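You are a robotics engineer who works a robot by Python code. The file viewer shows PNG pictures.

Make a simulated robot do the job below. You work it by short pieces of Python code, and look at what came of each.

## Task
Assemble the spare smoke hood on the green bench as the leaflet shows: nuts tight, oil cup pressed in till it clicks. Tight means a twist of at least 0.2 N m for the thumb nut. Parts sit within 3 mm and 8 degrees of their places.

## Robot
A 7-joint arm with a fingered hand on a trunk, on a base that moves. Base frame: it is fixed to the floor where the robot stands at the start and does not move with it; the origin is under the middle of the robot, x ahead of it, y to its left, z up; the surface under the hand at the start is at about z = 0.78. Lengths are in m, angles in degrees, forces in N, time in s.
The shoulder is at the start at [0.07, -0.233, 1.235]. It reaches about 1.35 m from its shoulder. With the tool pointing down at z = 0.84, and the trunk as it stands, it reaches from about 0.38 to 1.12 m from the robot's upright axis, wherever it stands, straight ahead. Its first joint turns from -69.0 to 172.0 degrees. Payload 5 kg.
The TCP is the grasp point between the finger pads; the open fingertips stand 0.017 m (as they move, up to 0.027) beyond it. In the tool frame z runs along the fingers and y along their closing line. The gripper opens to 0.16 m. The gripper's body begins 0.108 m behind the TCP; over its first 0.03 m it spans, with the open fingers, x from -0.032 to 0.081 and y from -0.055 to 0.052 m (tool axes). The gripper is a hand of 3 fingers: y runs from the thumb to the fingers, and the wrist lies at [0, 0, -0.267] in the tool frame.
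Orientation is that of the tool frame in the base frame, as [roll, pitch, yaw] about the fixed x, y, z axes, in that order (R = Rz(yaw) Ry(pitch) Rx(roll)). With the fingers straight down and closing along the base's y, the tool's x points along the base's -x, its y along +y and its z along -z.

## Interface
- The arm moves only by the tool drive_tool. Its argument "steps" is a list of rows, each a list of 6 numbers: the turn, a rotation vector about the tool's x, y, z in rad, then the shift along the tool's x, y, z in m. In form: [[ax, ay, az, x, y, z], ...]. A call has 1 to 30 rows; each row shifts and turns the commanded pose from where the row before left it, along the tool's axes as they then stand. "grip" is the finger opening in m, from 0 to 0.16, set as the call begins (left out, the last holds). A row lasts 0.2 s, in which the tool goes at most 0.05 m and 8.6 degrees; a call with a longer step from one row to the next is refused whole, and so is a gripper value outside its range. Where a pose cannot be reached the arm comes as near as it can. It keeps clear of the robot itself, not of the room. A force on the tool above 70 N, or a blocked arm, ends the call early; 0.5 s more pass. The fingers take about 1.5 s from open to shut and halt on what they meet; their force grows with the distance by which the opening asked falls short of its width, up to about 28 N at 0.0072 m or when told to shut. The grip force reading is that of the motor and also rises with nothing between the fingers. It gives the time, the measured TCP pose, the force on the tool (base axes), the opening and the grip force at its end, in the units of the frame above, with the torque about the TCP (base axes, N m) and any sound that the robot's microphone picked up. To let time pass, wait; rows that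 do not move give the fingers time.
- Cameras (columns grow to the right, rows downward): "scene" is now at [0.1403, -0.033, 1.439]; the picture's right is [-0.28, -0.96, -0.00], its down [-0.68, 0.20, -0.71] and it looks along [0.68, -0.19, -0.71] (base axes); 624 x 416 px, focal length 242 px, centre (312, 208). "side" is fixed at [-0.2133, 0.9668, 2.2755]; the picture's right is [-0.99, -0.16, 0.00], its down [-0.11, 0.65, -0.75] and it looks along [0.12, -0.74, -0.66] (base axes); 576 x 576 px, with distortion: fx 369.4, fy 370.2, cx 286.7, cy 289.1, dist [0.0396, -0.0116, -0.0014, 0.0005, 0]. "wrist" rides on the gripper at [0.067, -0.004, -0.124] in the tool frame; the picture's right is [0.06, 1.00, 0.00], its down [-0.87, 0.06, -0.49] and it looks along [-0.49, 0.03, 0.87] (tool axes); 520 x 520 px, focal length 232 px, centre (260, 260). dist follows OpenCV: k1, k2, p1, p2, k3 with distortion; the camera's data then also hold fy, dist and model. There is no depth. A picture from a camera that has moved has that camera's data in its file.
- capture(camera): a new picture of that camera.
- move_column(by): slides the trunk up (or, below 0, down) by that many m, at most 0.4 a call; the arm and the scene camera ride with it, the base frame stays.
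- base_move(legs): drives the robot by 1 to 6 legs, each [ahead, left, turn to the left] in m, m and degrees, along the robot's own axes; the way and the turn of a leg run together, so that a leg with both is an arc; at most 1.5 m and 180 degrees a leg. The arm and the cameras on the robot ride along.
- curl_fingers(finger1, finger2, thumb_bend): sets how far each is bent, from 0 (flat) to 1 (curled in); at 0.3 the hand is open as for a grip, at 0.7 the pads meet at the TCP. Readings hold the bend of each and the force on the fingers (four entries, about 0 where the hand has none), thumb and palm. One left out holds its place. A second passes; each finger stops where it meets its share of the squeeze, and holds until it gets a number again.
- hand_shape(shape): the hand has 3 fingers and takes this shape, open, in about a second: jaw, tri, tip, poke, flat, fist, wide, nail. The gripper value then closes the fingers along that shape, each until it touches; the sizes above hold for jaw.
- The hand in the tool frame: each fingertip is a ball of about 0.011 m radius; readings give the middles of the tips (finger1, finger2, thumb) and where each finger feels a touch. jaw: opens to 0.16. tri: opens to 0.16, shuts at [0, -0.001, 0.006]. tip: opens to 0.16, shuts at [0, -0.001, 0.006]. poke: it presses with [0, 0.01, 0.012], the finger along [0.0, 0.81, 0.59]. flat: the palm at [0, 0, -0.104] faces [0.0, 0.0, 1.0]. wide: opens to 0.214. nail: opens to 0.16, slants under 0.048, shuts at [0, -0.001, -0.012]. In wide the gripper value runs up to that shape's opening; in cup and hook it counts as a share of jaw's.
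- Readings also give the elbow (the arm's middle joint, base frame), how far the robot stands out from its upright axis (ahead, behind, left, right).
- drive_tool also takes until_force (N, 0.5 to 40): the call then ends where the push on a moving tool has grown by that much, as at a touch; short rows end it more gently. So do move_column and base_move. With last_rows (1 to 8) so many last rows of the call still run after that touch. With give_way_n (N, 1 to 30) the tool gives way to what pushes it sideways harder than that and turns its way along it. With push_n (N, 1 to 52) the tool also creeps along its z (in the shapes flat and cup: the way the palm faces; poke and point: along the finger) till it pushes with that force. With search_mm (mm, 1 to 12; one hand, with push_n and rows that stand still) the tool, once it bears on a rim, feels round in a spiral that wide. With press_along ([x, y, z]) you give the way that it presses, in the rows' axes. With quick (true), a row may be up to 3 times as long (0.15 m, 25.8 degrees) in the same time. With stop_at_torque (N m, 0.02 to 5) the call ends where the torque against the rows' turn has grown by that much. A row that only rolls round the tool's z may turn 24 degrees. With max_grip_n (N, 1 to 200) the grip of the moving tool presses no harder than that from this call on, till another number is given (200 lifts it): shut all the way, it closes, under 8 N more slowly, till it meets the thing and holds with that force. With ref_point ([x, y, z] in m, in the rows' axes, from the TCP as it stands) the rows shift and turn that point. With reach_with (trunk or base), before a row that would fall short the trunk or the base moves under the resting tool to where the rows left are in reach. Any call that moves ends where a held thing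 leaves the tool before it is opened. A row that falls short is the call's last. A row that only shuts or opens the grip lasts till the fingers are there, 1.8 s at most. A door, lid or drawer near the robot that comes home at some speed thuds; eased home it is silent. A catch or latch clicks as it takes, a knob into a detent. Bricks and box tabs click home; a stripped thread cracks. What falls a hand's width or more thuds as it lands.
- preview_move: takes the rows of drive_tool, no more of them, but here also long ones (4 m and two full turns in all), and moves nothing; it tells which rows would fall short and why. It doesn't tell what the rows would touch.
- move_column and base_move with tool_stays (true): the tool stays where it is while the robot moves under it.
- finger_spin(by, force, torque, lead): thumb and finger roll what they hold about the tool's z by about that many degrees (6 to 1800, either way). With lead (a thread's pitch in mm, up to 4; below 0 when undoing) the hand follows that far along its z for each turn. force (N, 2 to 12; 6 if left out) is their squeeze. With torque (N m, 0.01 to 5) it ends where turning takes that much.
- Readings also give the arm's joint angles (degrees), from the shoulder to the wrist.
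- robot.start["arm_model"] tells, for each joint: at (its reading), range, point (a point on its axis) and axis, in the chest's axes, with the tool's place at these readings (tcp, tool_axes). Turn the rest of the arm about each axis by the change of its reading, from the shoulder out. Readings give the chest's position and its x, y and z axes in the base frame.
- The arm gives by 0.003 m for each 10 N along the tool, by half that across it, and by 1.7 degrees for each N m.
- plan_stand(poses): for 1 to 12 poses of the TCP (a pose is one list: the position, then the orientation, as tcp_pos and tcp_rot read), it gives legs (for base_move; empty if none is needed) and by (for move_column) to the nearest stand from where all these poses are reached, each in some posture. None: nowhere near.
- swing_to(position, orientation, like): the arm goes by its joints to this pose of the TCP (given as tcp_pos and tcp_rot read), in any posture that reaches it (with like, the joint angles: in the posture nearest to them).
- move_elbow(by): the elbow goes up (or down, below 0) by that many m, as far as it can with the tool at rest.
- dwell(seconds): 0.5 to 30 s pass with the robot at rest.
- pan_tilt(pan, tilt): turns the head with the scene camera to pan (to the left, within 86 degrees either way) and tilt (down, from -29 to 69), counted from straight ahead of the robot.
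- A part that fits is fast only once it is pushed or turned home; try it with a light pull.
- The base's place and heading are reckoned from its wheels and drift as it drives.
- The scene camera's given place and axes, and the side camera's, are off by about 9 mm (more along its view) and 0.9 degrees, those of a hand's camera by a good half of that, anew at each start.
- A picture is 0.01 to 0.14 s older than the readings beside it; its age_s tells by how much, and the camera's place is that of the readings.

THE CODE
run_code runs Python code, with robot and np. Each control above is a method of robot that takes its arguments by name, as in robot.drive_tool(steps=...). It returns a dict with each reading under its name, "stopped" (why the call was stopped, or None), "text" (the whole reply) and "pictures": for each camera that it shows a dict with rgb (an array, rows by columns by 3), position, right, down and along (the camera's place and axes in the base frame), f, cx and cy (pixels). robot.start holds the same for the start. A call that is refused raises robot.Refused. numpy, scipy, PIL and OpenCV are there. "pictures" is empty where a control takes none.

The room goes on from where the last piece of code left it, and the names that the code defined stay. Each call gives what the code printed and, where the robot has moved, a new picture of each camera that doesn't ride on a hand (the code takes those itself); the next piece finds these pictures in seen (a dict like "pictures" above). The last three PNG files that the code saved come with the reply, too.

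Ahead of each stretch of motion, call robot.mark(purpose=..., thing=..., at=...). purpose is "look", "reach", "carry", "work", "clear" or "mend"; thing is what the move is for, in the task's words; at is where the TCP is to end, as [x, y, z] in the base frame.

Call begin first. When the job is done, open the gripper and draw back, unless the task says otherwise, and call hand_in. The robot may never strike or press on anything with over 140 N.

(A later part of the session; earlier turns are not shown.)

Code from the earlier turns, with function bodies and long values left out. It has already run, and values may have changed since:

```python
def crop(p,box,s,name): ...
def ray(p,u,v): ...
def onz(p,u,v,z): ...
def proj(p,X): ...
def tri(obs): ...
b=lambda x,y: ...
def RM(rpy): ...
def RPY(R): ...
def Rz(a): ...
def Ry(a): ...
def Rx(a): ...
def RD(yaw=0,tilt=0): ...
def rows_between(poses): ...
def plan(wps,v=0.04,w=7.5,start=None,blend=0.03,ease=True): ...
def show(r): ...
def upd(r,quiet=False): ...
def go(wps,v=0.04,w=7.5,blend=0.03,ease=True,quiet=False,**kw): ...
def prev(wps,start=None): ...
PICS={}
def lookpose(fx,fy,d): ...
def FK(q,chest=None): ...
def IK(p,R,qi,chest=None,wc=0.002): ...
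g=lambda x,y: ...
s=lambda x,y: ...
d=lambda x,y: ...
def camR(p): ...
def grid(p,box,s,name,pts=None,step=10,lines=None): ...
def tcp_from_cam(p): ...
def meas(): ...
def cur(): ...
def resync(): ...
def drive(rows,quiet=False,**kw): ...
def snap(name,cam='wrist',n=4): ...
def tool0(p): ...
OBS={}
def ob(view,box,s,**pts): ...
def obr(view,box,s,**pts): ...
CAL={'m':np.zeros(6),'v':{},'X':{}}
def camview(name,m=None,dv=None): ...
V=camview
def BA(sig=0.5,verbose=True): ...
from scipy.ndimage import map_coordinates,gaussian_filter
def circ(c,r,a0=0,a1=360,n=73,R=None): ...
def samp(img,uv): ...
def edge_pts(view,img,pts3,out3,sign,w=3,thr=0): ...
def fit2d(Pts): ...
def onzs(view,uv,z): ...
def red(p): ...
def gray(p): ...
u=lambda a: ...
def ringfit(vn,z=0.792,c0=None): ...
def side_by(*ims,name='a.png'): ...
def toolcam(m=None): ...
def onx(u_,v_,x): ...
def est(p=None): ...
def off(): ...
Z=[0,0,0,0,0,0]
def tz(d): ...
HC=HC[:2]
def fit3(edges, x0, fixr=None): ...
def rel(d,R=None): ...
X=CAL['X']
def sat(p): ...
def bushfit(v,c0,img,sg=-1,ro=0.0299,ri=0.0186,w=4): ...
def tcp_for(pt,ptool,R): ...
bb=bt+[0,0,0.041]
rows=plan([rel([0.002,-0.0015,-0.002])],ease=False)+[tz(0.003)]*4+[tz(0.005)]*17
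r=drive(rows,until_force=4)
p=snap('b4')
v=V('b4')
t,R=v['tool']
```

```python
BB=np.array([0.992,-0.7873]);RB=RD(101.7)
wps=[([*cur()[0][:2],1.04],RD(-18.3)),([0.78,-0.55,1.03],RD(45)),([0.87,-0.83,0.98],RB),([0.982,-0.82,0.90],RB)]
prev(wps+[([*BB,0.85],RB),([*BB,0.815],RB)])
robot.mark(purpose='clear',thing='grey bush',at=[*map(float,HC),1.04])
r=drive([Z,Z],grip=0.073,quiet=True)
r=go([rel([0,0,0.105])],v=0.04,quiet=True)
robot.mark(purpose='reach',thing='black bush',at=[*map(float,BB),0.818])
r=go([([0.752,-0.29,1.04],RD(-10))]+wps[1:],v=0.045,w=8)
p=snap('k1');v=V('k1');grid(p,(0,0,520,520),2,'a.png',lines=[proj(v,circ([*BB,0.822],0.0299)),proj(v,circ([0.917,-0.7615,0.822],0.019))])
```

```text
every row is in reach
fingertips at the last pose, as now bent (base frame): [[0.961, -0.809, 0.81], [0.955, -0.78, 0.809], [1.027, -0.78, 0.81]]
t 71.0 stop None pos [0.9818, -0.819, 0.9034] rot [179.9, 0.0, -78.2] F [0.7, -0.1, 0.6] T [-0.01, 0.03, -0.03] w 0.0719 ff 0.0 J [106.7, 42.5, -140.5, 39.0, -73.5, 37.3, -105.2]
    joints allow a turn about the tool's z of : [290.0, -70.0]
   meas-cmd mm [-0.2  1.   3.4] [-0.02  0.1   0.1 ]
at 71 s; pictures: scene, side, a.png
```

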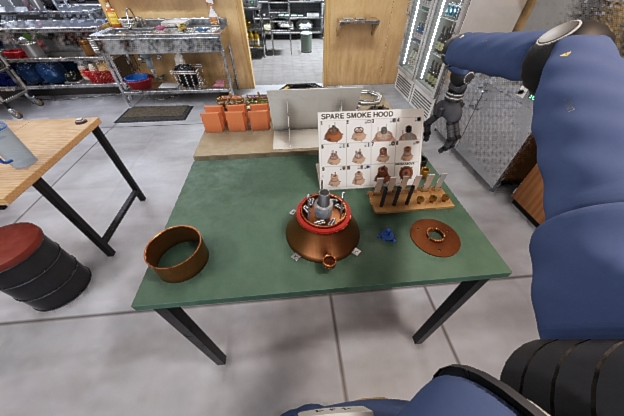

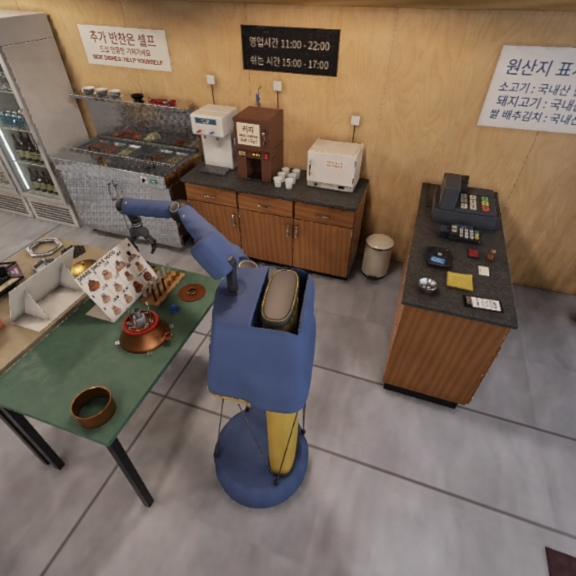

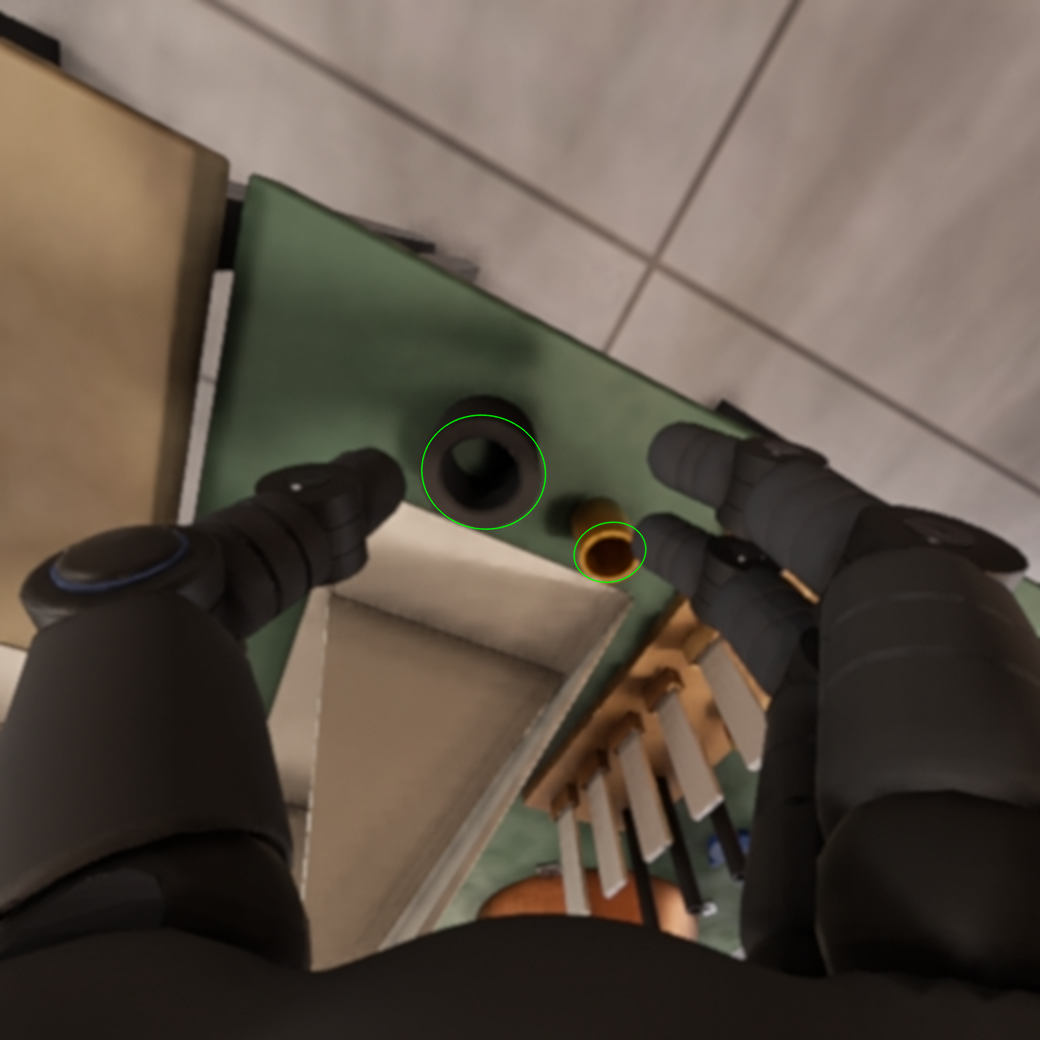

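```python
def gam(p): return np.sqrt(gaussian_filter(p['rgb'].astype(float).mean(2),0.5))*16
def grn(p): a=p['rgb'].astype(float); return gaussian_filter((a[...,1]-a[...,0])*3+a[...,1]*0.5,0.6)
c0=np.array([*BB,0.822])
Eo=edge_pts(v,grn(v),circ(c0,0.0299,-10,190),circ(c0,0.031,-10,190),1,w=3,thr=3)
Ei=edge_pts(v,gam(v),circ(c0,0.0187),circ(c0,0.02),1,w=3,thr=4)
print(fit2d(onzs(v,Eo,0.822)),fit2d(onzs(v,Ei,0.822)))
grid(p,(195,185,335,305),7,'a.png',pts=np.vstack([Eo,Ei]))
```

```text
(array([ 0.9931, -0.7862,  0.0294]), np.float64(0.0001347464189749674)) (array([ 0.9938, -0.7869,  0.019 ]), np.float64(0.0006042033677570793))
at 71 s; pictures: a.png
```

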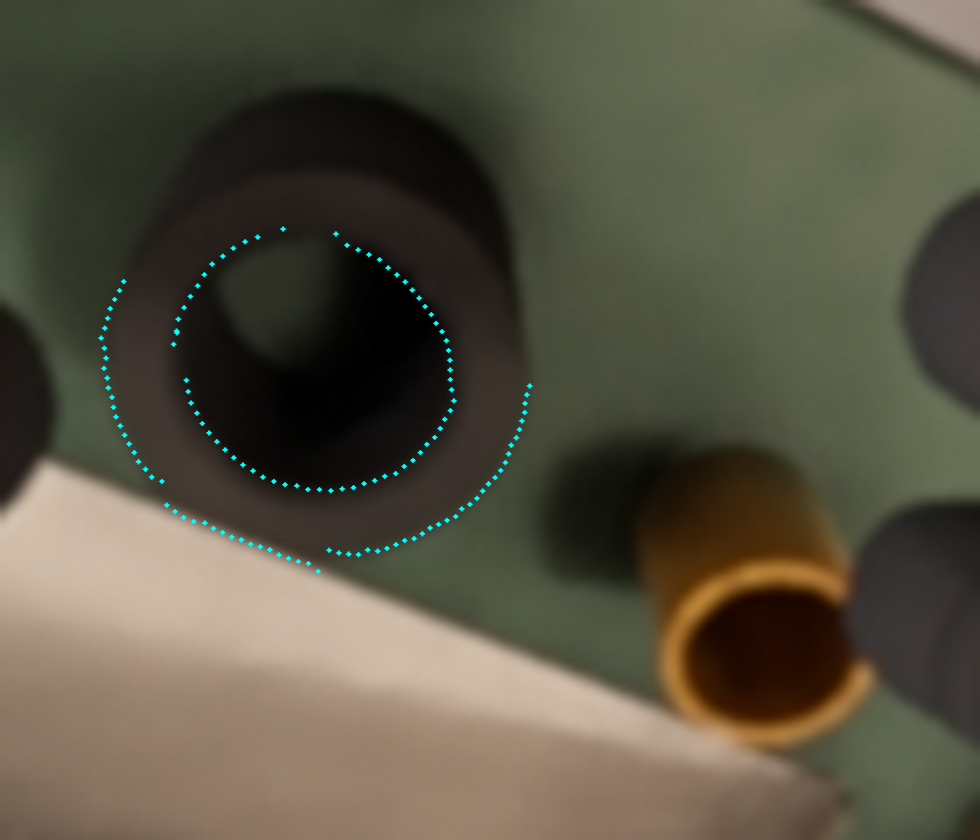

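```python
BB=np.array([0.9931,-0.7864]);RB=RD(106);o=off();print(o)
r=go([(np.array([BB[0],BB[1]-0.008,0.865])-o,RB),(np.array([*BB,0.846])-o,RB)],v=0.02,grip=0.069)
o=off();print(o,est()[0])
p=snap('k2');side_by(grid(p,(100,100,420,420),2.5,None),grid(snap('sc',cam='scene'),(390,70,490,200),6,None))
```

```text
[0.0002 0.0005 0.0032]
t 72.5 stop None pos [0.9945, -0.7865, 0.843] rot [179.9, 0.0, -74.0] F [-0.4, 0.4, 0.3] T [-0.01, 0.01, 0.01] w 0.0688 ff 0.1 J [101.1, 42.7, -133.0, 40.3, -71.8, 31.5, -106.3]
    joints allow a turn about the tool's z of : [290.0, -70.0]
   meas-cmd mm [1.6 0.4 0.2] [-0.03  0.1   0.  ]
[0.0028 0.0009 0.0009] [ 0.9957 -0.7859  0.8437]
at 72 s; pictures: scene, side, a.png
```

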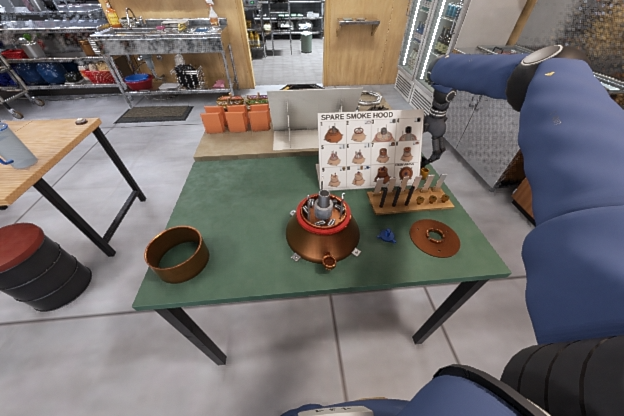

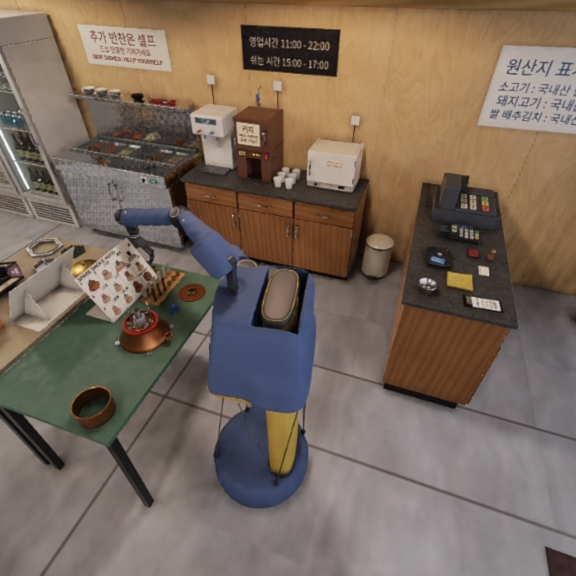

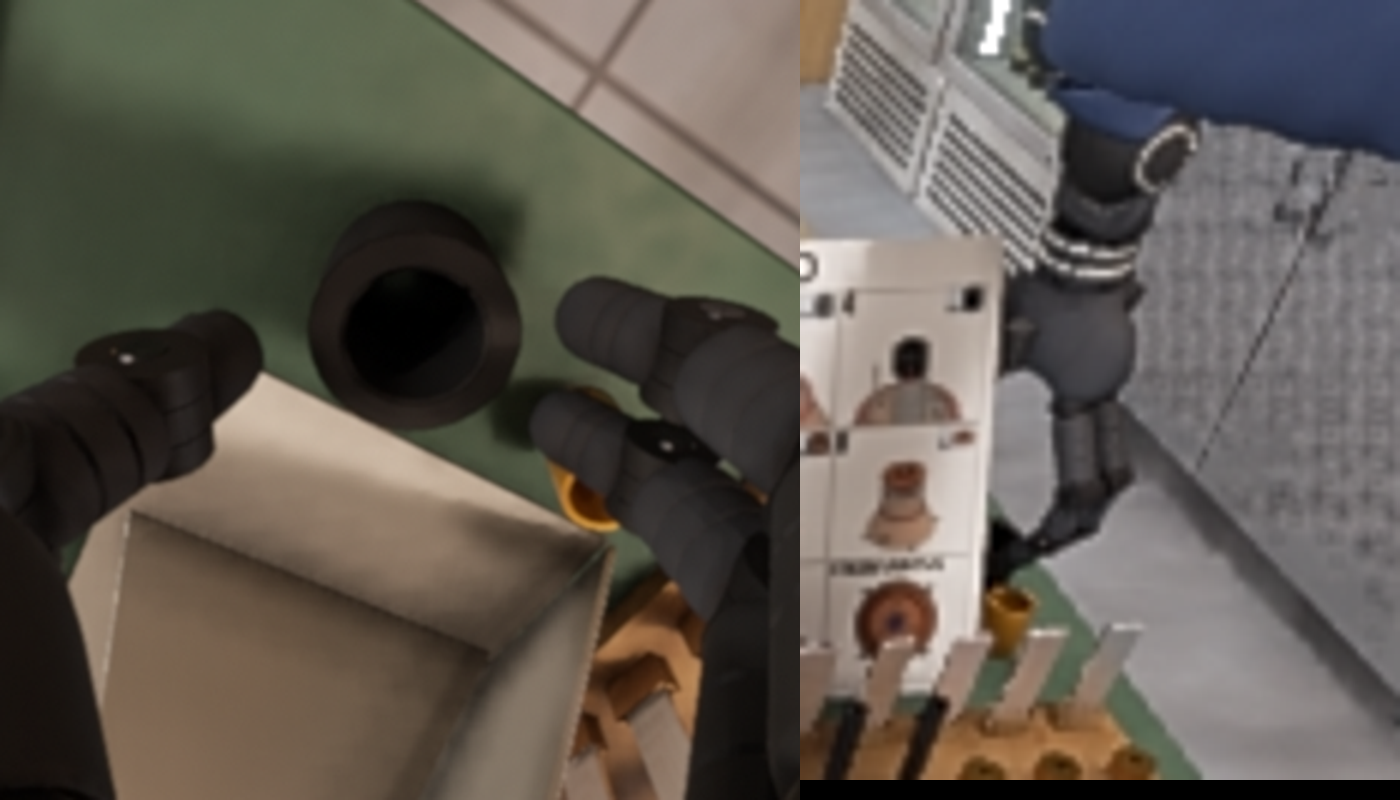

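```python
v=V('k2');f2=lambda x,y:(v,100+x/2.5,100+y/2.5);f1=lambda x,y:(V('k1'),x/2,y/2)
print(onz(*f2(262,372),0.781),onz(*f2(612,545),0.781),tri([f2(262,372),f1(403,503)]),tri([f2(135,512),f1(330,588)]),tri([f2(490,652),f1(567,675)]))
t,R=v['tool'];print('thumb knuckle',t+R@[0,-0.066,-0.055],'tip',t+R@[0,-0.046,0.005])
c0=np.array([*BB,0.822])
Eo=np.vstack([edge_pts(v,grn(v),circ(c0,0.0299,a0,a1,20),circ(c0,0.031,a0,a1,20),1,w=3,thr=3) for a0,a1 in((-10,50),(100,200))])
print(fit2d(onzs(v,Eo,0.822)),t)
```

```text
[ 1.0326 -0.7393  0.781 ] [ 0.8709 -0.7083  0.781 ] (array([ 1.0325, -0.7397,  0.782 ]), [0.0002, 0.0002]) (array([ 1.0552, -0.7062,  0.8304]), [0.0007, 0.0007]) (array([ 0.8924, -0.6273,  0.7814]), [0.0002, 0.0002])
thumb knuckle [ 1.0592 -0.7677  0.8986] tip [ 1.0399 -0.7732  0.8386]
(array([ 0.9919, -0.7861,  0.0294]), np.float64(0.0001101006231791421)) [ 0.9957 -0.7859  0.8437]
at 72 s; pictures: none, as the robot has not moved
```

```python
BB=np.array([0.9923,-0.7862])
r=go([(np.array([*BB,0.835])-o,RB),(np.array([*BB,0.8205])-o,RB)],v=0.008,ease=False,blend=0)
r=drive([Z,Z,Z],grip=0.045,max_grip_n=12);print(r['fingertips'],r['finger forces'])
p=snap('k3');v=V('k3');print(v['tool'][0])
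c0=v['tool'][0]+v['tool'][1]@[-0.002,0.002,0];c0[2]=0.822
Ei=edge_pts(v,gam(v),circ(c0,0.0187),circ(c0,0.02),1,w=4,thr=4)
Eo=edge_pts(v,grn(v),circ(c0,0.0299,40,170,30),circ(c0,0.031,40,170,30),1,w=4,thr=3)
print(fit2d(onzs(v,Ei,0.822)),fit2d(onzs(v,Eo,0.822)))
A_=grid(dict(rgb=(255*(p['rgb']/255.)**0.6).astype(np.uint8)),(160,160,380,380),4,'a.png',pts=np.vstack([Ei,Eo]))
```

```text
t 73.8 stop None pos [0.99, -0.7867, 0.8204] rot [179.9, -0.1, -74.0] F [0.1, -1.0, -0.4] T [0.02, 0.0, -0.03] w 0.0688 ff 0.1 J [99.7, 43.5, -132.0, 41.5, -70.3, 30.3, -105.3]
    joints allow a turn about the tool's z of : [290.0, -70.0]
   meas-cmd mm [0.5 0.4 0.8] [-0.12  0.07 -0.  ]
t 75.4 stop None pos [0.9903, -0.7865, 0.82] rot [179.9, 0.0, -74.0] F [0.4, -0.3, 0.6] T [-0.02, 0.03, -0.02] w 0.0494 ff 12.1 J [99.7, 43.4, -132.1, 41.3, -70.3, 30.4, -105.3]
    mean force : [0.12, 0.17, 0.34]
    touch : [[0.0105, 0.0287, 0.006], [-0.0109, 0.0268, 0.0064], [0.0005, -0.0257, 0.0048]]
    joints allow a turn about the tool's z of : [290.0, -70.0]
   meas-cmd mm [0.8 0.6 0.4] [-0.03  0.1   0.  ]
[[0.015, 0.0356, 0.0061], [-0.0154, 0.0335, 0.0054], [0.0001, -0.0345, 0.0048]] [5.4, 4.7, 0.0, 0.1, 10.0, 0.0]
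[ 0.992  -0.7861  0.8202]
(array([ 0.9893, -0.7871,  0.0189]), np.float64(0.0002556685039860184)) (array([ 0.9891, -0.7871,  0.0296]), np.float64(0.00016590612028909504))
at 75 s; pictures: scene, side, a.png
```

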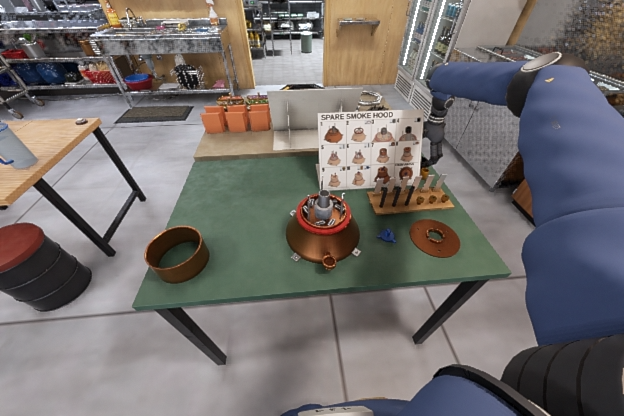

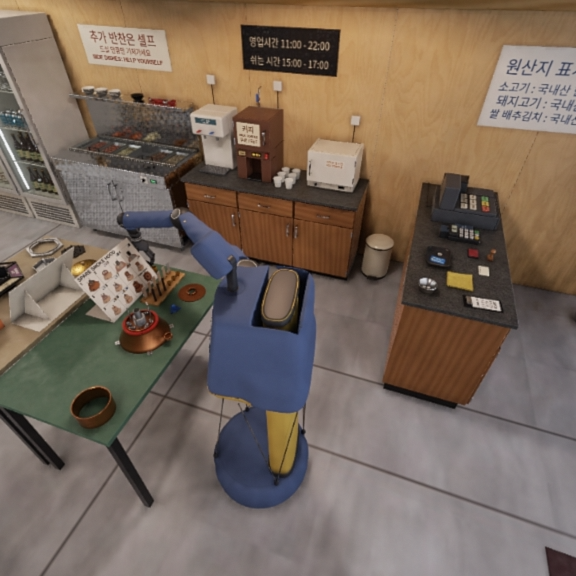

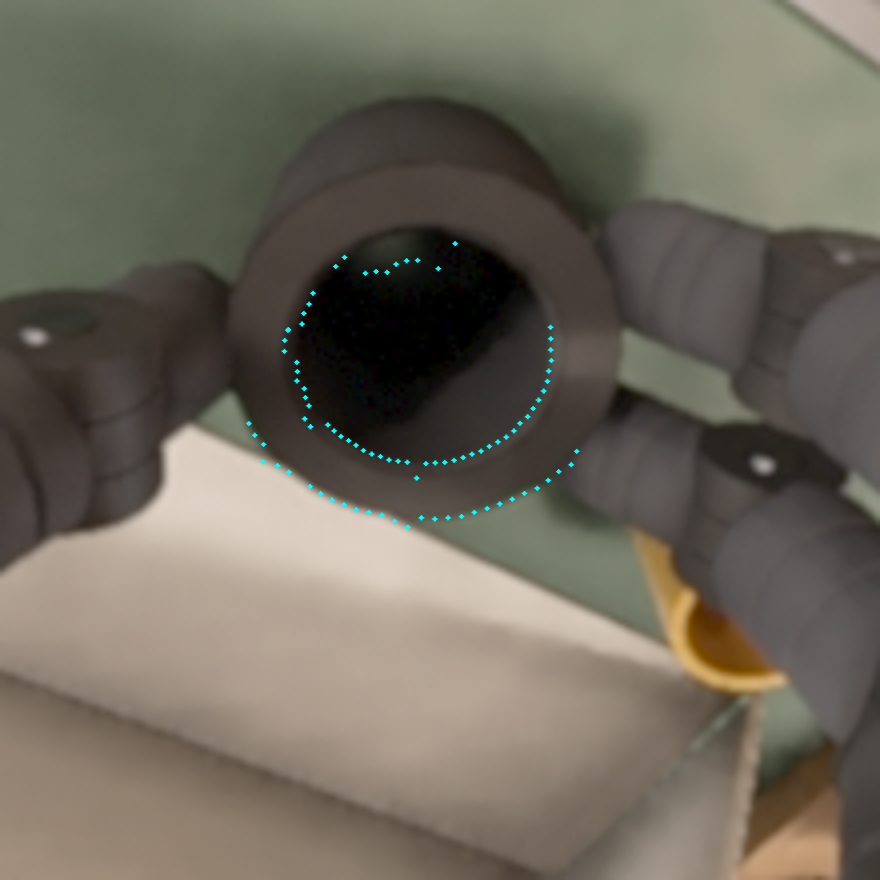

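```python
t,R=v['tool'];bt=R.T@(np.array([0.9892,-0.7871,0.822])-t);bb=bt+[0,0,0.041];print(bt)
RH=RD(101.7);tgt=tcp_for([*HC,0.973],bb,RH);print(tgt)
wps=[([0.9895,-0.789,0.85],RB),([0.975,-0.825,0.90],RH),([0.87,-0.82,0.99],RH),([0.78,-0.55,1.06],RH),([*tgt[:2],1.06],RH),(tgt,RH)]
prev(wps)
robot.mark(purpose='carry',thing='black bush',at=[*map(float,tgt[:2]),0.957])
r=go(wps,v=0.045,blend=0.025)
p=snap('k4');v=V('k4');t,R=v['tool'];print('bottom',t+R@bb,HC)
grid(p,(110,70,410,370),3.5,'a.png',pts=proj(v,[X[k] for k in X]),lines=[proj(v,circ([*HC,0.9648],0.0174)),proj(v,circ(t+R@bt,0.0299))])
allw=[p for p in PICS.values() if p.get('cam')=='wrist']
for p in allw: print(p.get('name'),(p['tcp'][1].T@(p['position']-p['tcp'][0])*1000).round(1),RPY(p['tcp'][1].T@camR(p)).round(2),((tcp_from_cam(p)[0]-p.get('cmd',p['tcp'])[0])*1000).round(1))
```

```text
[ 0.0002  0.0029 -0.0018]
[ 0.7473 -0.2434  1.0122]
every row is in reach
fingertips at the last pose, as now bent (base frame): [[0.714, -0.266, 1.006], [0.71, -0.236, 1.006], [0.781, -0.236, 1.008]]
t 80.3 stop None pos [0.7479, -0.2432, 1.0105] rot [180.0, 0.1, -78.0] F [0.1, 0.8, -0.7] T [-0.02, 0.04, 0.0] w 0.0491 ff 12.0 J [128.1, 39.1, -123.0, 120.6, -69.4, 20.8, -25.1]
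    touch : [[0.0108, 0.0288, 0.0056], [-0.0118, 0.0269, 0.0066], [0.0001, -0.0261, 0.0053]]
    joints allow a turn about the tool's z of : [200.0, -150.0]
   meas-cmd mm [ 0.6  0.2 -1.7] [0.1  0.02 0.3 ]
bottom [ 0.7449 -0.2434  0.9716] [ 0.7445 -0.2442]
None [  66.    -2.3 -123.8] [-29.54   0.05  86.44] [ 0.2  1.3 -1.6]
None [  66.2   -3.8 -125.1] [-29.46  -0.    86.42] [ 0.5 -0.5  0.1]
None [  66.2   -2.7 -124.2] [-29.43   0.12  86.44] [ 0.9  1.  -1.2]
None [  65.2   -3.8 -125.1] [-29.39  -0.17  86.59] [-0.   0.2 -0.9]
None [  66.5   -3.7 -126.3] [-29.61  -0.06  86.44] [ 0.5 -0.8  0.4]
None [  66.8   -3.9 -126.1] [-29.53   0.11  86.4 ] [-0.6  0.9  1.1]
None [  65.7   -4.2 -127.5] [-29.46  -0.08  86.52] [-0.4 -1.2  0.6]
g2 [  65.1   -4.1 -125.4] [-29.38   0.07  86.43] [-1.7 -1.3 -0.1]
g3 [  64.8   -4.1 -125.4] [-29.29   0.04  86.4 ] [-1.6 -1.2  0.1]
g4 [  66.8   -3.5 -125.8] [-29.37   0.05  86.49] [-3.1 -1.  -0.9]
g5 [  67.5   -4.7 -126.2] [-29.35   0.05  86.33] [-0.4  0.4  1.1]
g6 [  65.2   -3.8 -125.8] [-29.3    0.02  86.38] [-0.7 -0.   2.1]
h3 [  65.7   -2.6 -126.3] [-29.51  -0.01  86.41] [ 1.  -0.2 -2.7]
h4 [  68.4   -4.4 -125.6] [-29.47   0.08  86.26] [ 0.6 -1.6 -1.1]
h5 [  64.8   -3.2 -126.5] [-29.36   0.05  86.39] [1.1 0.1 0.9]
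h6 [  65.7   -4.6 -126. ] [-29.36  -0.09  86.44] [ 1.1 -3.5 -0.1]
b1 [  68.2   -3.1 -125.6] [-29.43   0.05  86.47] [ 1.3 -1.  -0.3]
b2 [  66.3   -3.1 -124.2] [-29.26   0.07  86.33] [ 0.3  1.2 -1.3]
b3 [  67.1   -3.5 -124.4] [-29.42  -0.16  86.27] [-0.7 -0.5 -1.5]
b4 [  66.5   -4.4 -126.6] [-29.4   -0.11  86.14] [-0.8 -0.5  1.1]
k1 [  67.2   -4.7 -125. ] [-29.45   0.21  86.34] [ 0.7 -0.1  2.9]
k2 [  65.7   -6.2 -126.8] [-29.54   0.02  86.42] [4.  1.5 1.6]
k3 [  66.    -7.1 -126. ] [-29.38   0.05  86.39] [4.1 1.5 0.8]
k4 [  64.3   -3.4 -126.4] [-29.24   0.03  86.53] [ 0.2  1.4 -1. ]
at 80 s; pictures: scene, side, a.png
```

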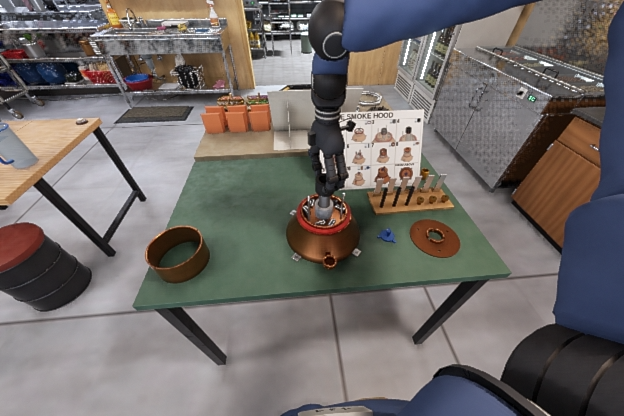

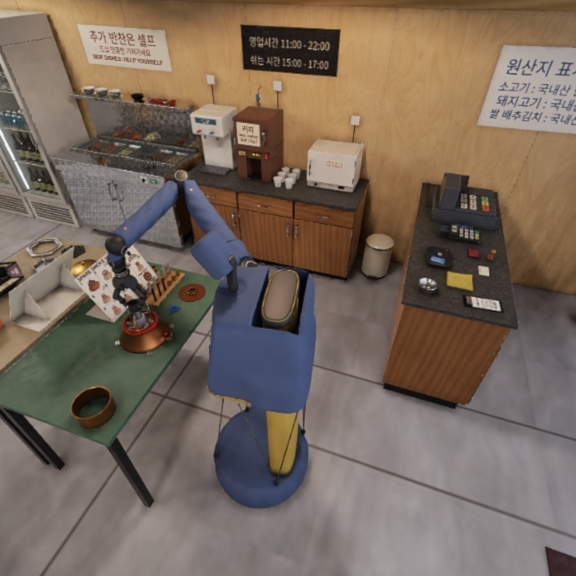

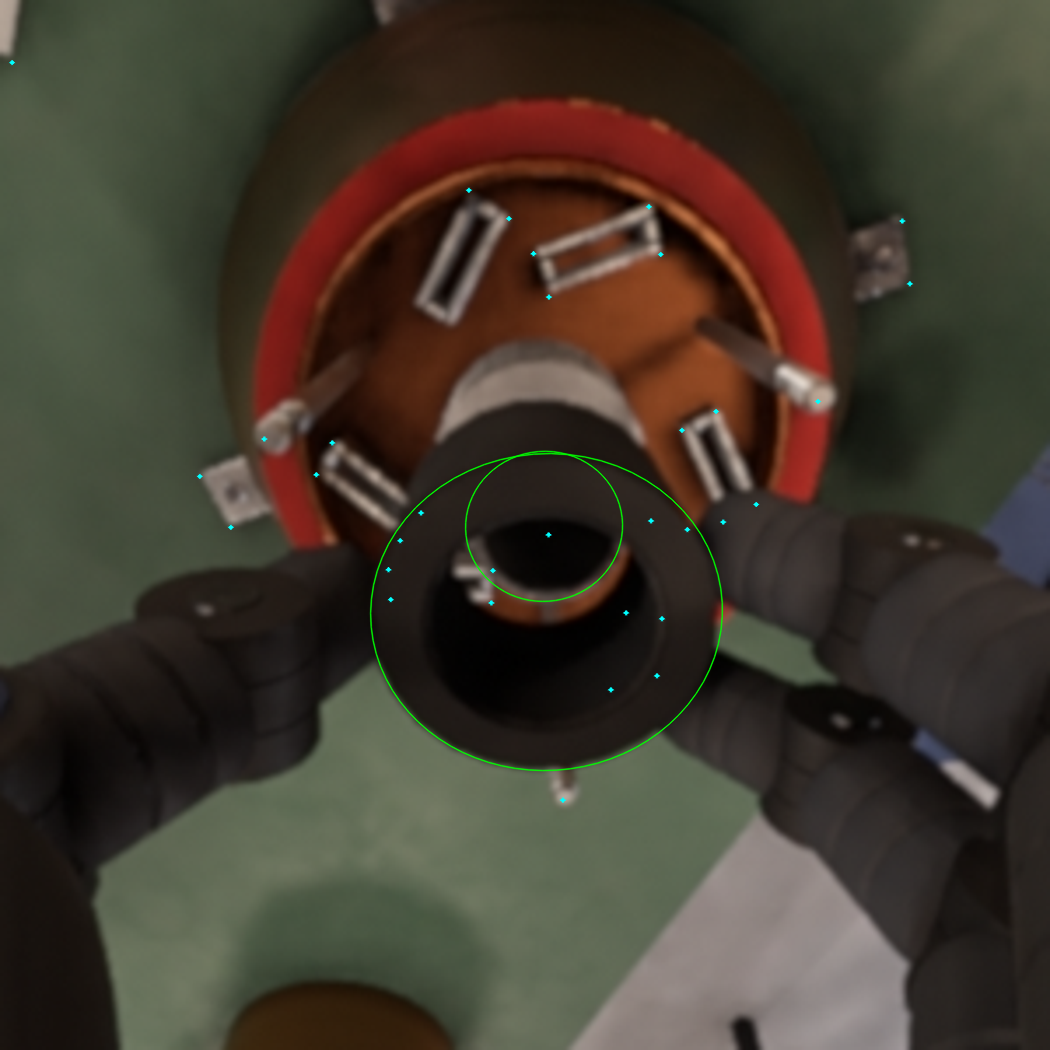

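```python
def obn(view,box,s,pts,keys=None,maxd=4):
    v=V(view);ks=[k for k in CAL['X'] if keys is None or k in keys];U=proj(v,[CAL['X'][k] for k in ks])
    for x,y in pts:
        q=np.array([box[0]+x/s,box[1]+y/s]);d=np.linalg.norm(U-q,axis=1);j=d.argmin()
        if d[j]<maxd: OBS[ks[j]][view]=tuple(q)
        else: print('no match',x,y)
obn('k4',(110,70),3.5,[(269,435),(820,398),(565,792),(472,193),(512,216),(533,251),(651,202),(663,249),(551,293),(199,477),(231,526),(903,219),(911,283),(335,441),(316,471),(683,424),(717,408)])
ob('k4',(110,70),3.5,s5b=(454,327),s5c=(414,303))
ob('h1',(190,0),5,s5b=(448,846),s5c=(437,908))
print({k:OBS[k].get('k4') for k in('s5a','s5d')},proj(V('k4'),[X['s5a'],X['s5d']]))
BA();X=CAL['X']
HC=np.mean([X[k] for k in('st1','st2','st3')],0);print(HC,X['post']);HC=HC[:2]
```

```text
{'s5a': (np.float64(256.2857142857143), np.float64(131.71428571428572)), 's5d': (np.float64(244.85714285714286), np.float64(125.14285714285714))} [[255.2828 132.3294]
 [243.8144 124.2231]]
mount mm [-4.3685 -1.7506 -1.1842] +- [0.4561 0.3935 1.2052] deg [-0.042   0.4151 -0.1543] +- [0.0617 0.081  0.0729]
b1 rms 0.41 [0.  0.1 0. ] [-0.   -0.01 -0.02] []
g1 rms 0.19 [0.3 0.2 0. ] [ 0.01 -0.01  0.04] []
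g3 rms 0.26 [-0.1 -0.2  0.1] [-0.01 -0.01 -0.02] []
h1 rms 0.32 [-0.  -0.4 -0.7] [-0.05 -0.08 -0.01] []
h2 rms 0.3 [-0.9 -0.1  0.3] [-0.    0.02 -0.02] []
h3 rms 0.48 [ 0.   0.1 -0.2] [-0.01  0.01  0.  ] [('s5d', array([ 1.5, -0. ])), ('s6a', array([-0.5,  1.3]))]
h4 rms 0.5 [0.2 0.1 0.2] [ 0.03  0.1  -0.01] [('s2a', array([ 0.1, -1.5])), ('s6c', array([-0.7,  1.6]))]
h5 rms 0.45 [ 0.3 -0.2 -0.3] [0.01 0.01 0.03] [('s2a', array([0.1, 1.3]))]
k4 rms 0.29 [0.  0.  0.4] [-0.01  0.01 -0.01] []
w1 rms 0.33 [-0.2  0.1  0. ] [0.02 0.   0.02] []
w2 rms 0.12 [-0.1 -0.3  0.1] [-0.02  0.01  0.01] []
w3 rms 0.17 [ 0.3  0.5 -0.1] [ 0.01 -0.01  0.01] []
[ 0.7441 -0.2444  0.9868] [ 0.7433 -0.2442  0.9659]
at 80 s; pictures: none, as the robot has not moved
```

```python
v=V('k3');t,R=v['tool']
Ei=edge_pts(v,gam(v),circ(c0,0.0187,0,170,40),circ(c0,0.02,0,170,40),1,w=4,thr=4)
bt=R.T@(np.array([*fit2d(onzs(v,Ei,0.8225))[0][:2],0.8225])-t);bb=bt+[0,0,0.041];print(bt)
t,R=V('k4')['tool'];d=HC-(t+R@bb)[:2];print(d)
rows=plan([rel([d[0]-0.0003,d[1]+0.0002,-0.002])],ease=False)+[tz(0.003)]*4+[tz(0.005)]*10
r=drive(rows,until_force=4);print(r['finger forces'])
p=snap('k5');v=V('k5');t,R=v['tool'];print('bottom',t+R@bb)
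grid(p,(60,30,460,430),2.5,'a.png')
```

```text
[ 0.0018  0.0023 -0.0023]
[-0.0018  0.0004]
t 83.7 stop stopped in row 14: the force on the tool changed by as much as was asked; the commanded pose now lies on the row's line, as far along as the tool got pos [0.7446, -0.2423, 0.9606] rot [180.0, 0.1, -78.0] F [-1.0, 3.2, 0.8] T [0.02, 0.0, -0.03] w 0.0491 ff 11.8 J [124.4, 38.9, -125.1, 121.3, -66.5, 16.0, -24.4]
    touch : [[0.0115, 0.0288, 0.0058], [-0.011, 0.0259, 0.0059], [-0.0002, -0.0258, 0.0039]]
    joints allow a turn about the tool's z of : [200.0, -150.0]
    stopped in row 14 : the force on the tool changed by as much as was asked; the commanded pose now lies on the row's line, as far along as the tool got
[5.5, 5.8, 0.0, 0.0, 10.9, 0.0]
bottom [ 0.7427 -0.2445  0.9216]
at 84 s; pictures: scene, side, a.png
```

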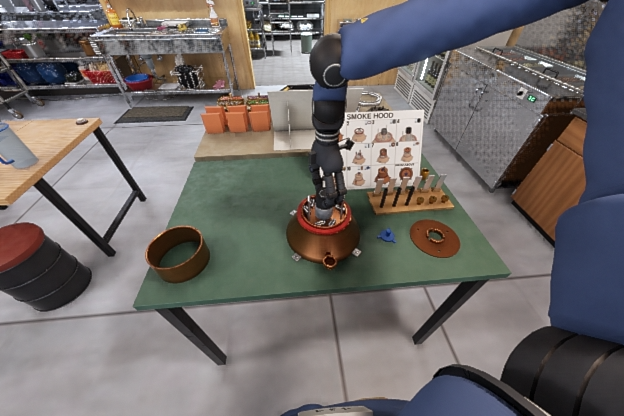

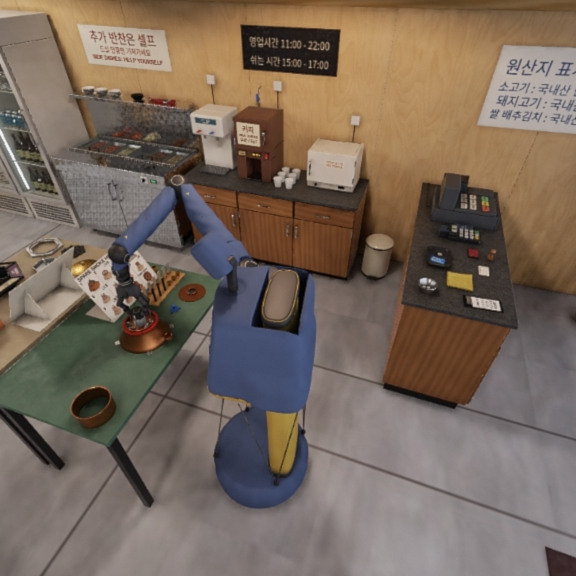

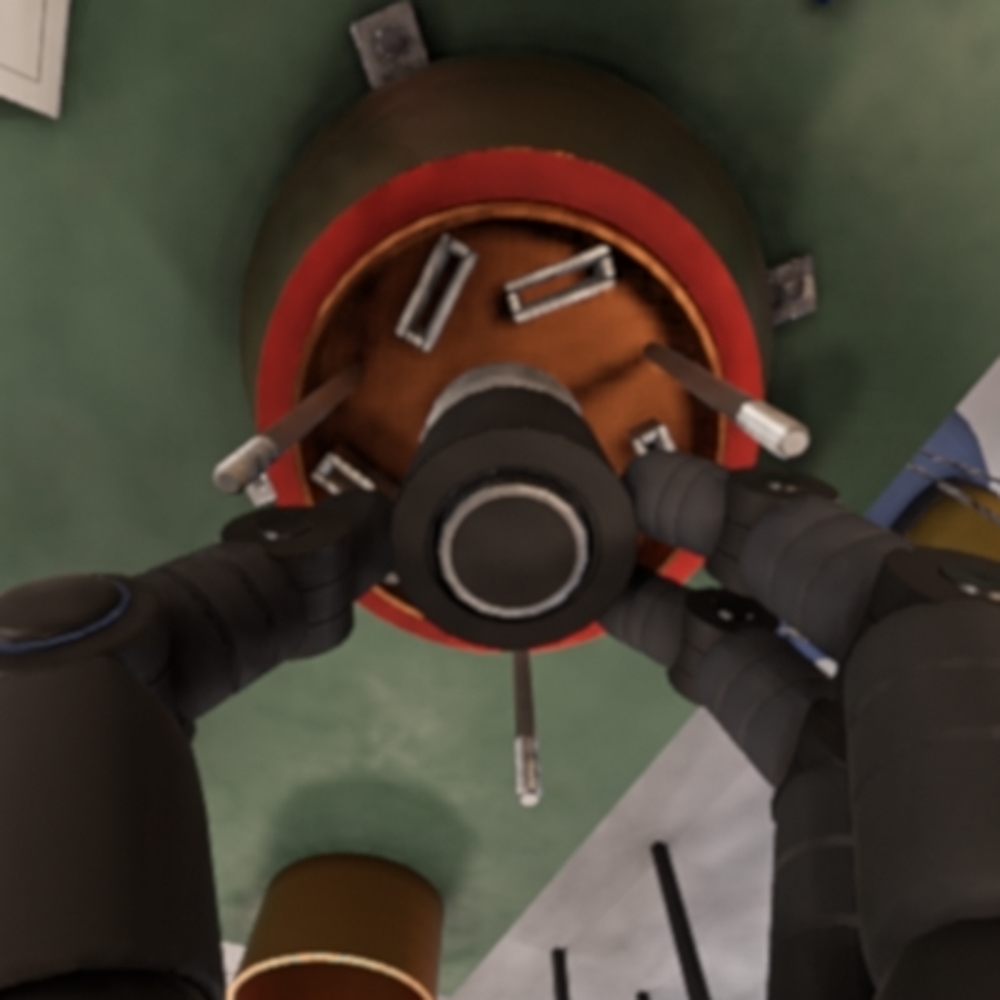

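```python
r=go([rel([0,0.0008,-0.006])],v=0.002,ease=False,until_force=5)
print(est()[0]+cur()[1]@bb)
for i in range(1,7):
    P4=np.array([X[f's{i}{c}'] for c in 'abcd']);c=P4.mean(0);q=P4[:,:2]-c[:2];U,S,Vt=np.linalg.svd(q);dv=Vt[0];rv=c[:2]-HC
    if dv@rv<0: dv=-dv
    print(i,c,'r',np.linalg.norm(rv).round(4),'az',np.degrees(np.arctan2(rv[1],rv[0])).round(1),'dir',np.degrees(np.arctan2(dv[1],dv[0])).round(1),'size',S.round(4))
for k in('st1','st2','st3'):
    rv=X[k][:2]-HC;print(k,np.linalg.norm(rv).round(4),np.degrees(np.arctan2(rv[1],rv[0])).round(1),X[k][2])
grid(PICS['h5'],(180,110,340,200),8,'a.png');grid(PICS['w1'],(130,60,370,170),5,'b.png')
```

```text
t 85.0 stop stopped in row 4: the force on the tool changed by as much as was asked; the commanded pose now lies on the row's line, as far along as the tool got pos [0.746, -0.2432, 0.9591] rot [180.0, 0.1, -78.0] F [0.6, -0.2, 0.7] T [-0.01, 0.02, -0.02] w 0.0491 ff 11.5 J [124.2, 38.8, -125.0, 121.3, -66.5, 15.9, -24.3]
    touch : [[0.011, 0.0285, 0.0061], [-0.0113, 0.026, 0.0065], [0.0003, -0.0264, 0.004]]
    joints allow a turn about the tool's z of : [200.0, -150.0]
    stopped in row 4 : the force on the tool changed by as much as was asked; the commanded pose now lies on the row's line, as far along as the tool got
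[ 0.7441 -0.2449  0.9192]
1 [ 0.6896 -0.2534  0.8911] r 0.0553 az -170.6 dir 134.3 size [0.0321 0.0111]
2 [ 0.6966 -0.2162  0.8915] r 0.0553 az 149.3 dir 94.7 size [0.0319 0.0116]
3 [ 0.7629 -0.1926  0.8919] r 0.0551 az 70.0 dir 15.3 size [0.0336 0.0113]
4 [ 0.7912 -0.217   0.8928] r 0.0545 az 30.2 dir -28.0 size [0.0328 0.0106]
5 [ 0.7788 -0.2864  0.8922] r 0.0544 az -50.5 dir -106.2 size [0.032 0.012]
6 [ 0.7439 -0.299   0.8918] r 0.0546 az -90.2 dir -144.4 size [0.0321 0.0115]
st1 0.0578 -130.5 0.987032331486889
st2 0.0579 109.9 0.986772905055192
st3 0.0582 -10.4 0.9866161566908503
at 85 s; pictures: scene, side, a.png, b.png
```

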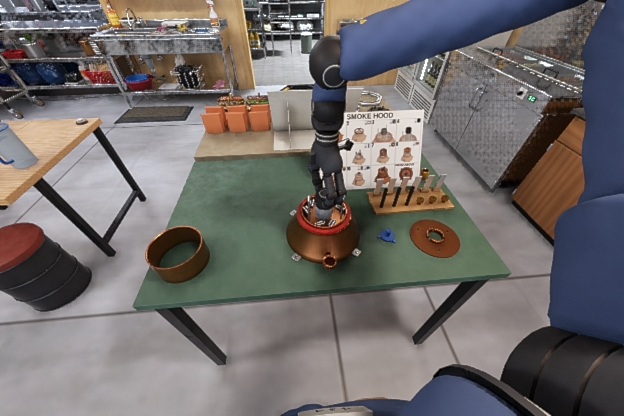

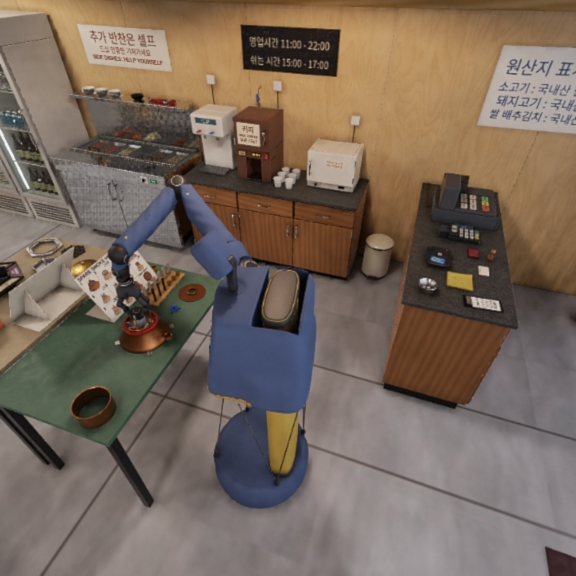

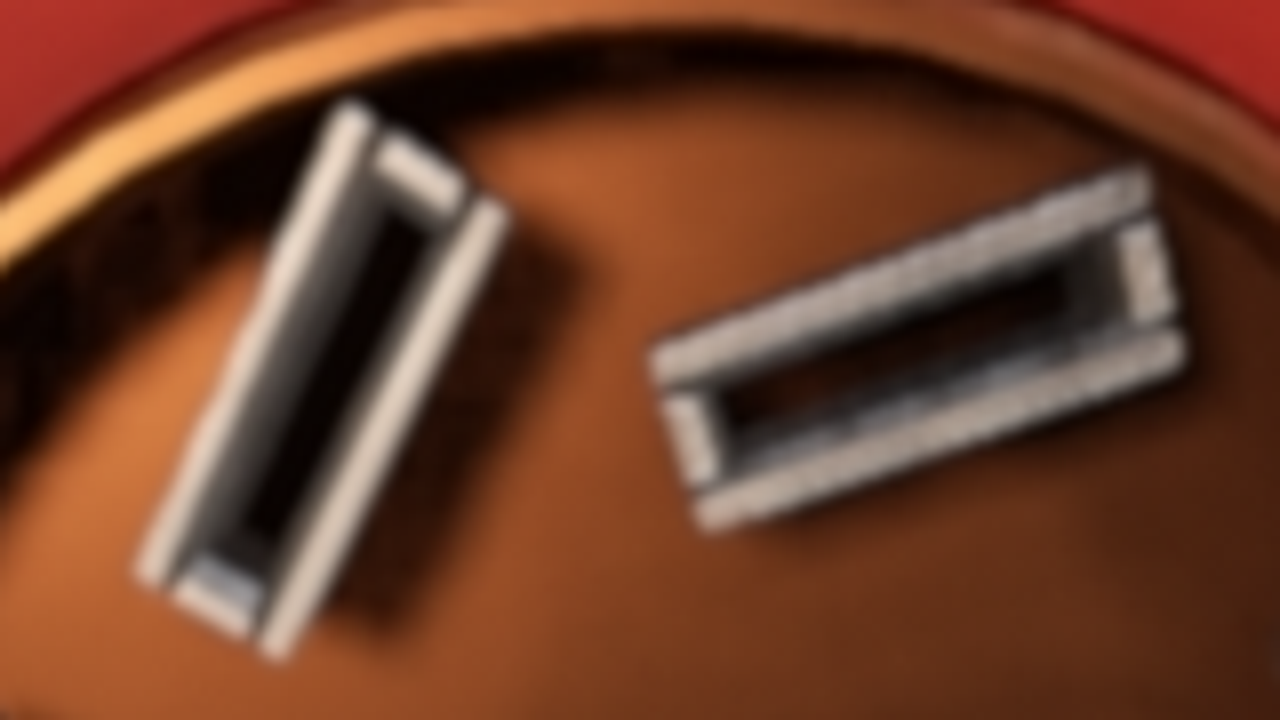

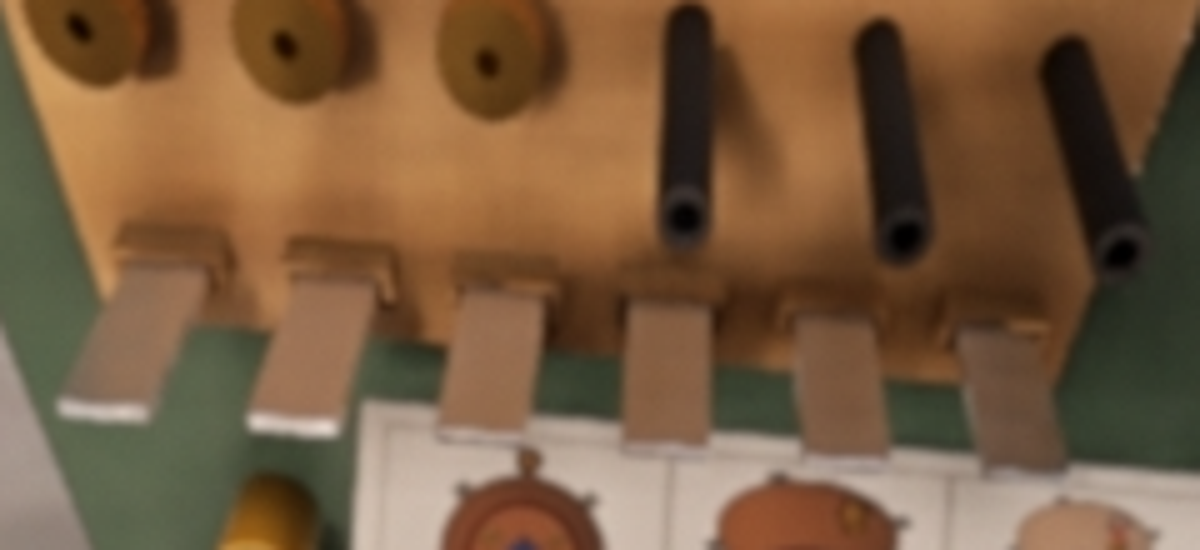

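```python
A0=-10.35
SL={}
for i,da in zip((4,3,2,1,6,5),(40,80,160,200,280,320)):
    az=A0+da;SL[i]=dict(c=np.array([*(HC+0.055*u(az)),0.8918]),az=az,yaw=az-55)
    print(i,SL[i],np.mean([X[f's{i}{c}'] for c in 'abcd'],0))
# vane tops from the earlier view
vw=V('w1')
VT={}
for i,(x,y) in zip((6,5,4,3,2,1),((104,409),(294,425),(484,434),(666,447),(844,461),(1024,472))):
    VT[i]=onz(vw,130+x/5,60+y/5,0.878);print(i,VT[i])
robot.mark(purpose='clear',thing='black bush',at=[*map(float,HC),1.02])
r=drive([Z,Z],grip=0.073,quiet=True)
r=go([rel([0,0,0.065])],v=0.035,quiet=True)
robot.mark(purpose='reach',thing='vane',at=[*map(float,VT[1])])
r=upd(robot.hand_shape(shape='tip'));print(r['fingertips'])
RV=RD(79.7)
r=go([([0.79,-0.37,1.025],RD(90)),([*VT[1][:2],0.97],RV),([*VT[1][:2],0.925],RV)],grip=0.024)
print(r['fingertips'],r['bend'])
p=snap('v1a');v=V('v1a');grid(p,(0,0,520,520),2,'a.png',pts=np.vstack([proj(v,list(VT.values())),proj(toolcam(),np.array(r['fingertips']))]))
```

```text
4 {'c': array([ 0.7919, -0.2172,  0.8918]), 'az': 29.65, 'yaw': -25.35} [ 0.7912 -0.217   0.8928]
3 {'c': array([ 0.7632, -0.1928,  0.8918]), 'az': 69.65, 'yaw': 14.650000000000006} [ 0.7629 -0.1926  0.8919]
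2 {'c': array([ 0.6966, -0.2166,  0.8918]), 'az': 149.65, 'yaw': 94.65} [ 0.6966 -0.2162  0.8915]
1 {'c': array([ 0.6899, -0.2536,  0.8918]), 'az': 189.65, 'yaw': 134.65} [ 0.6896 -0.2534  0.8911]
6 {'c': array([ 0.7438, -0.2994,  0.8918]), 'az': 269.65, 'yaw': 214.64999999999998} [ 0.7439 -0.299   0.8918]
5 {'c': array([ 0.7792, -0.2868,  0.8918]), 'az': 309.65, 'yaw': 254.64999999999998} [ 0.7788 -0.2864  0.8922]
6 [ 0.8118 -0.7519  0.878 ]
5 [ 0.8205 -0.702   0.878 ]
4 [ 0.8273 -0.6508  0.878 ]
3 [ 0.8352 -0.6017  0.878 ]
2 [ 0.8434 -0.5531  0.878 ]
1 [ 0.8508 -0.5034  0.878 ]
t 88.5 stop None pos [0.7443, -0.2417, 1.0229] rot [180.0, 0.1, -78.0] F [0.8, 0.0, 0.2] T [0.01, -0.03, -0.02] w 0.1581 ff 0.0 J [129.1, 39.1, -123.0, 120.8, -69.6, 21.8, -25.1]
[[0.0145, 0.0888, 0.0062], [-0.0148, 0.0885, 0.0073], [-0.0007, -0.0908, 0.0048]]
t 91.0 stop None pos [0.8471, -0.5022, 0.924] rot [-179.9, 0.0, -100.2] F [-0.3, -0.2, 0.5] T [-0.03, -0.01, -0.01] w 0.0294 ff 5.7 J [123.1, 52.3, -133.5, 100.0, -70.7, 15.9, -36.9]
    joints allow a turn about the tool's z of : [210.0, -130.0]
   meas-cmd mm [-3.7  1.2 -1. ] [-0.02 -0.1   0.1 ]
[[0.0153, 0.0214, 0.006], [-0.0151, 0.0224, 0.0065], [0.0, -0.0304, 0.0052]] [0.64, 0.64, 0.61]
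at 91 s; pictures: scene, side, a.png
```

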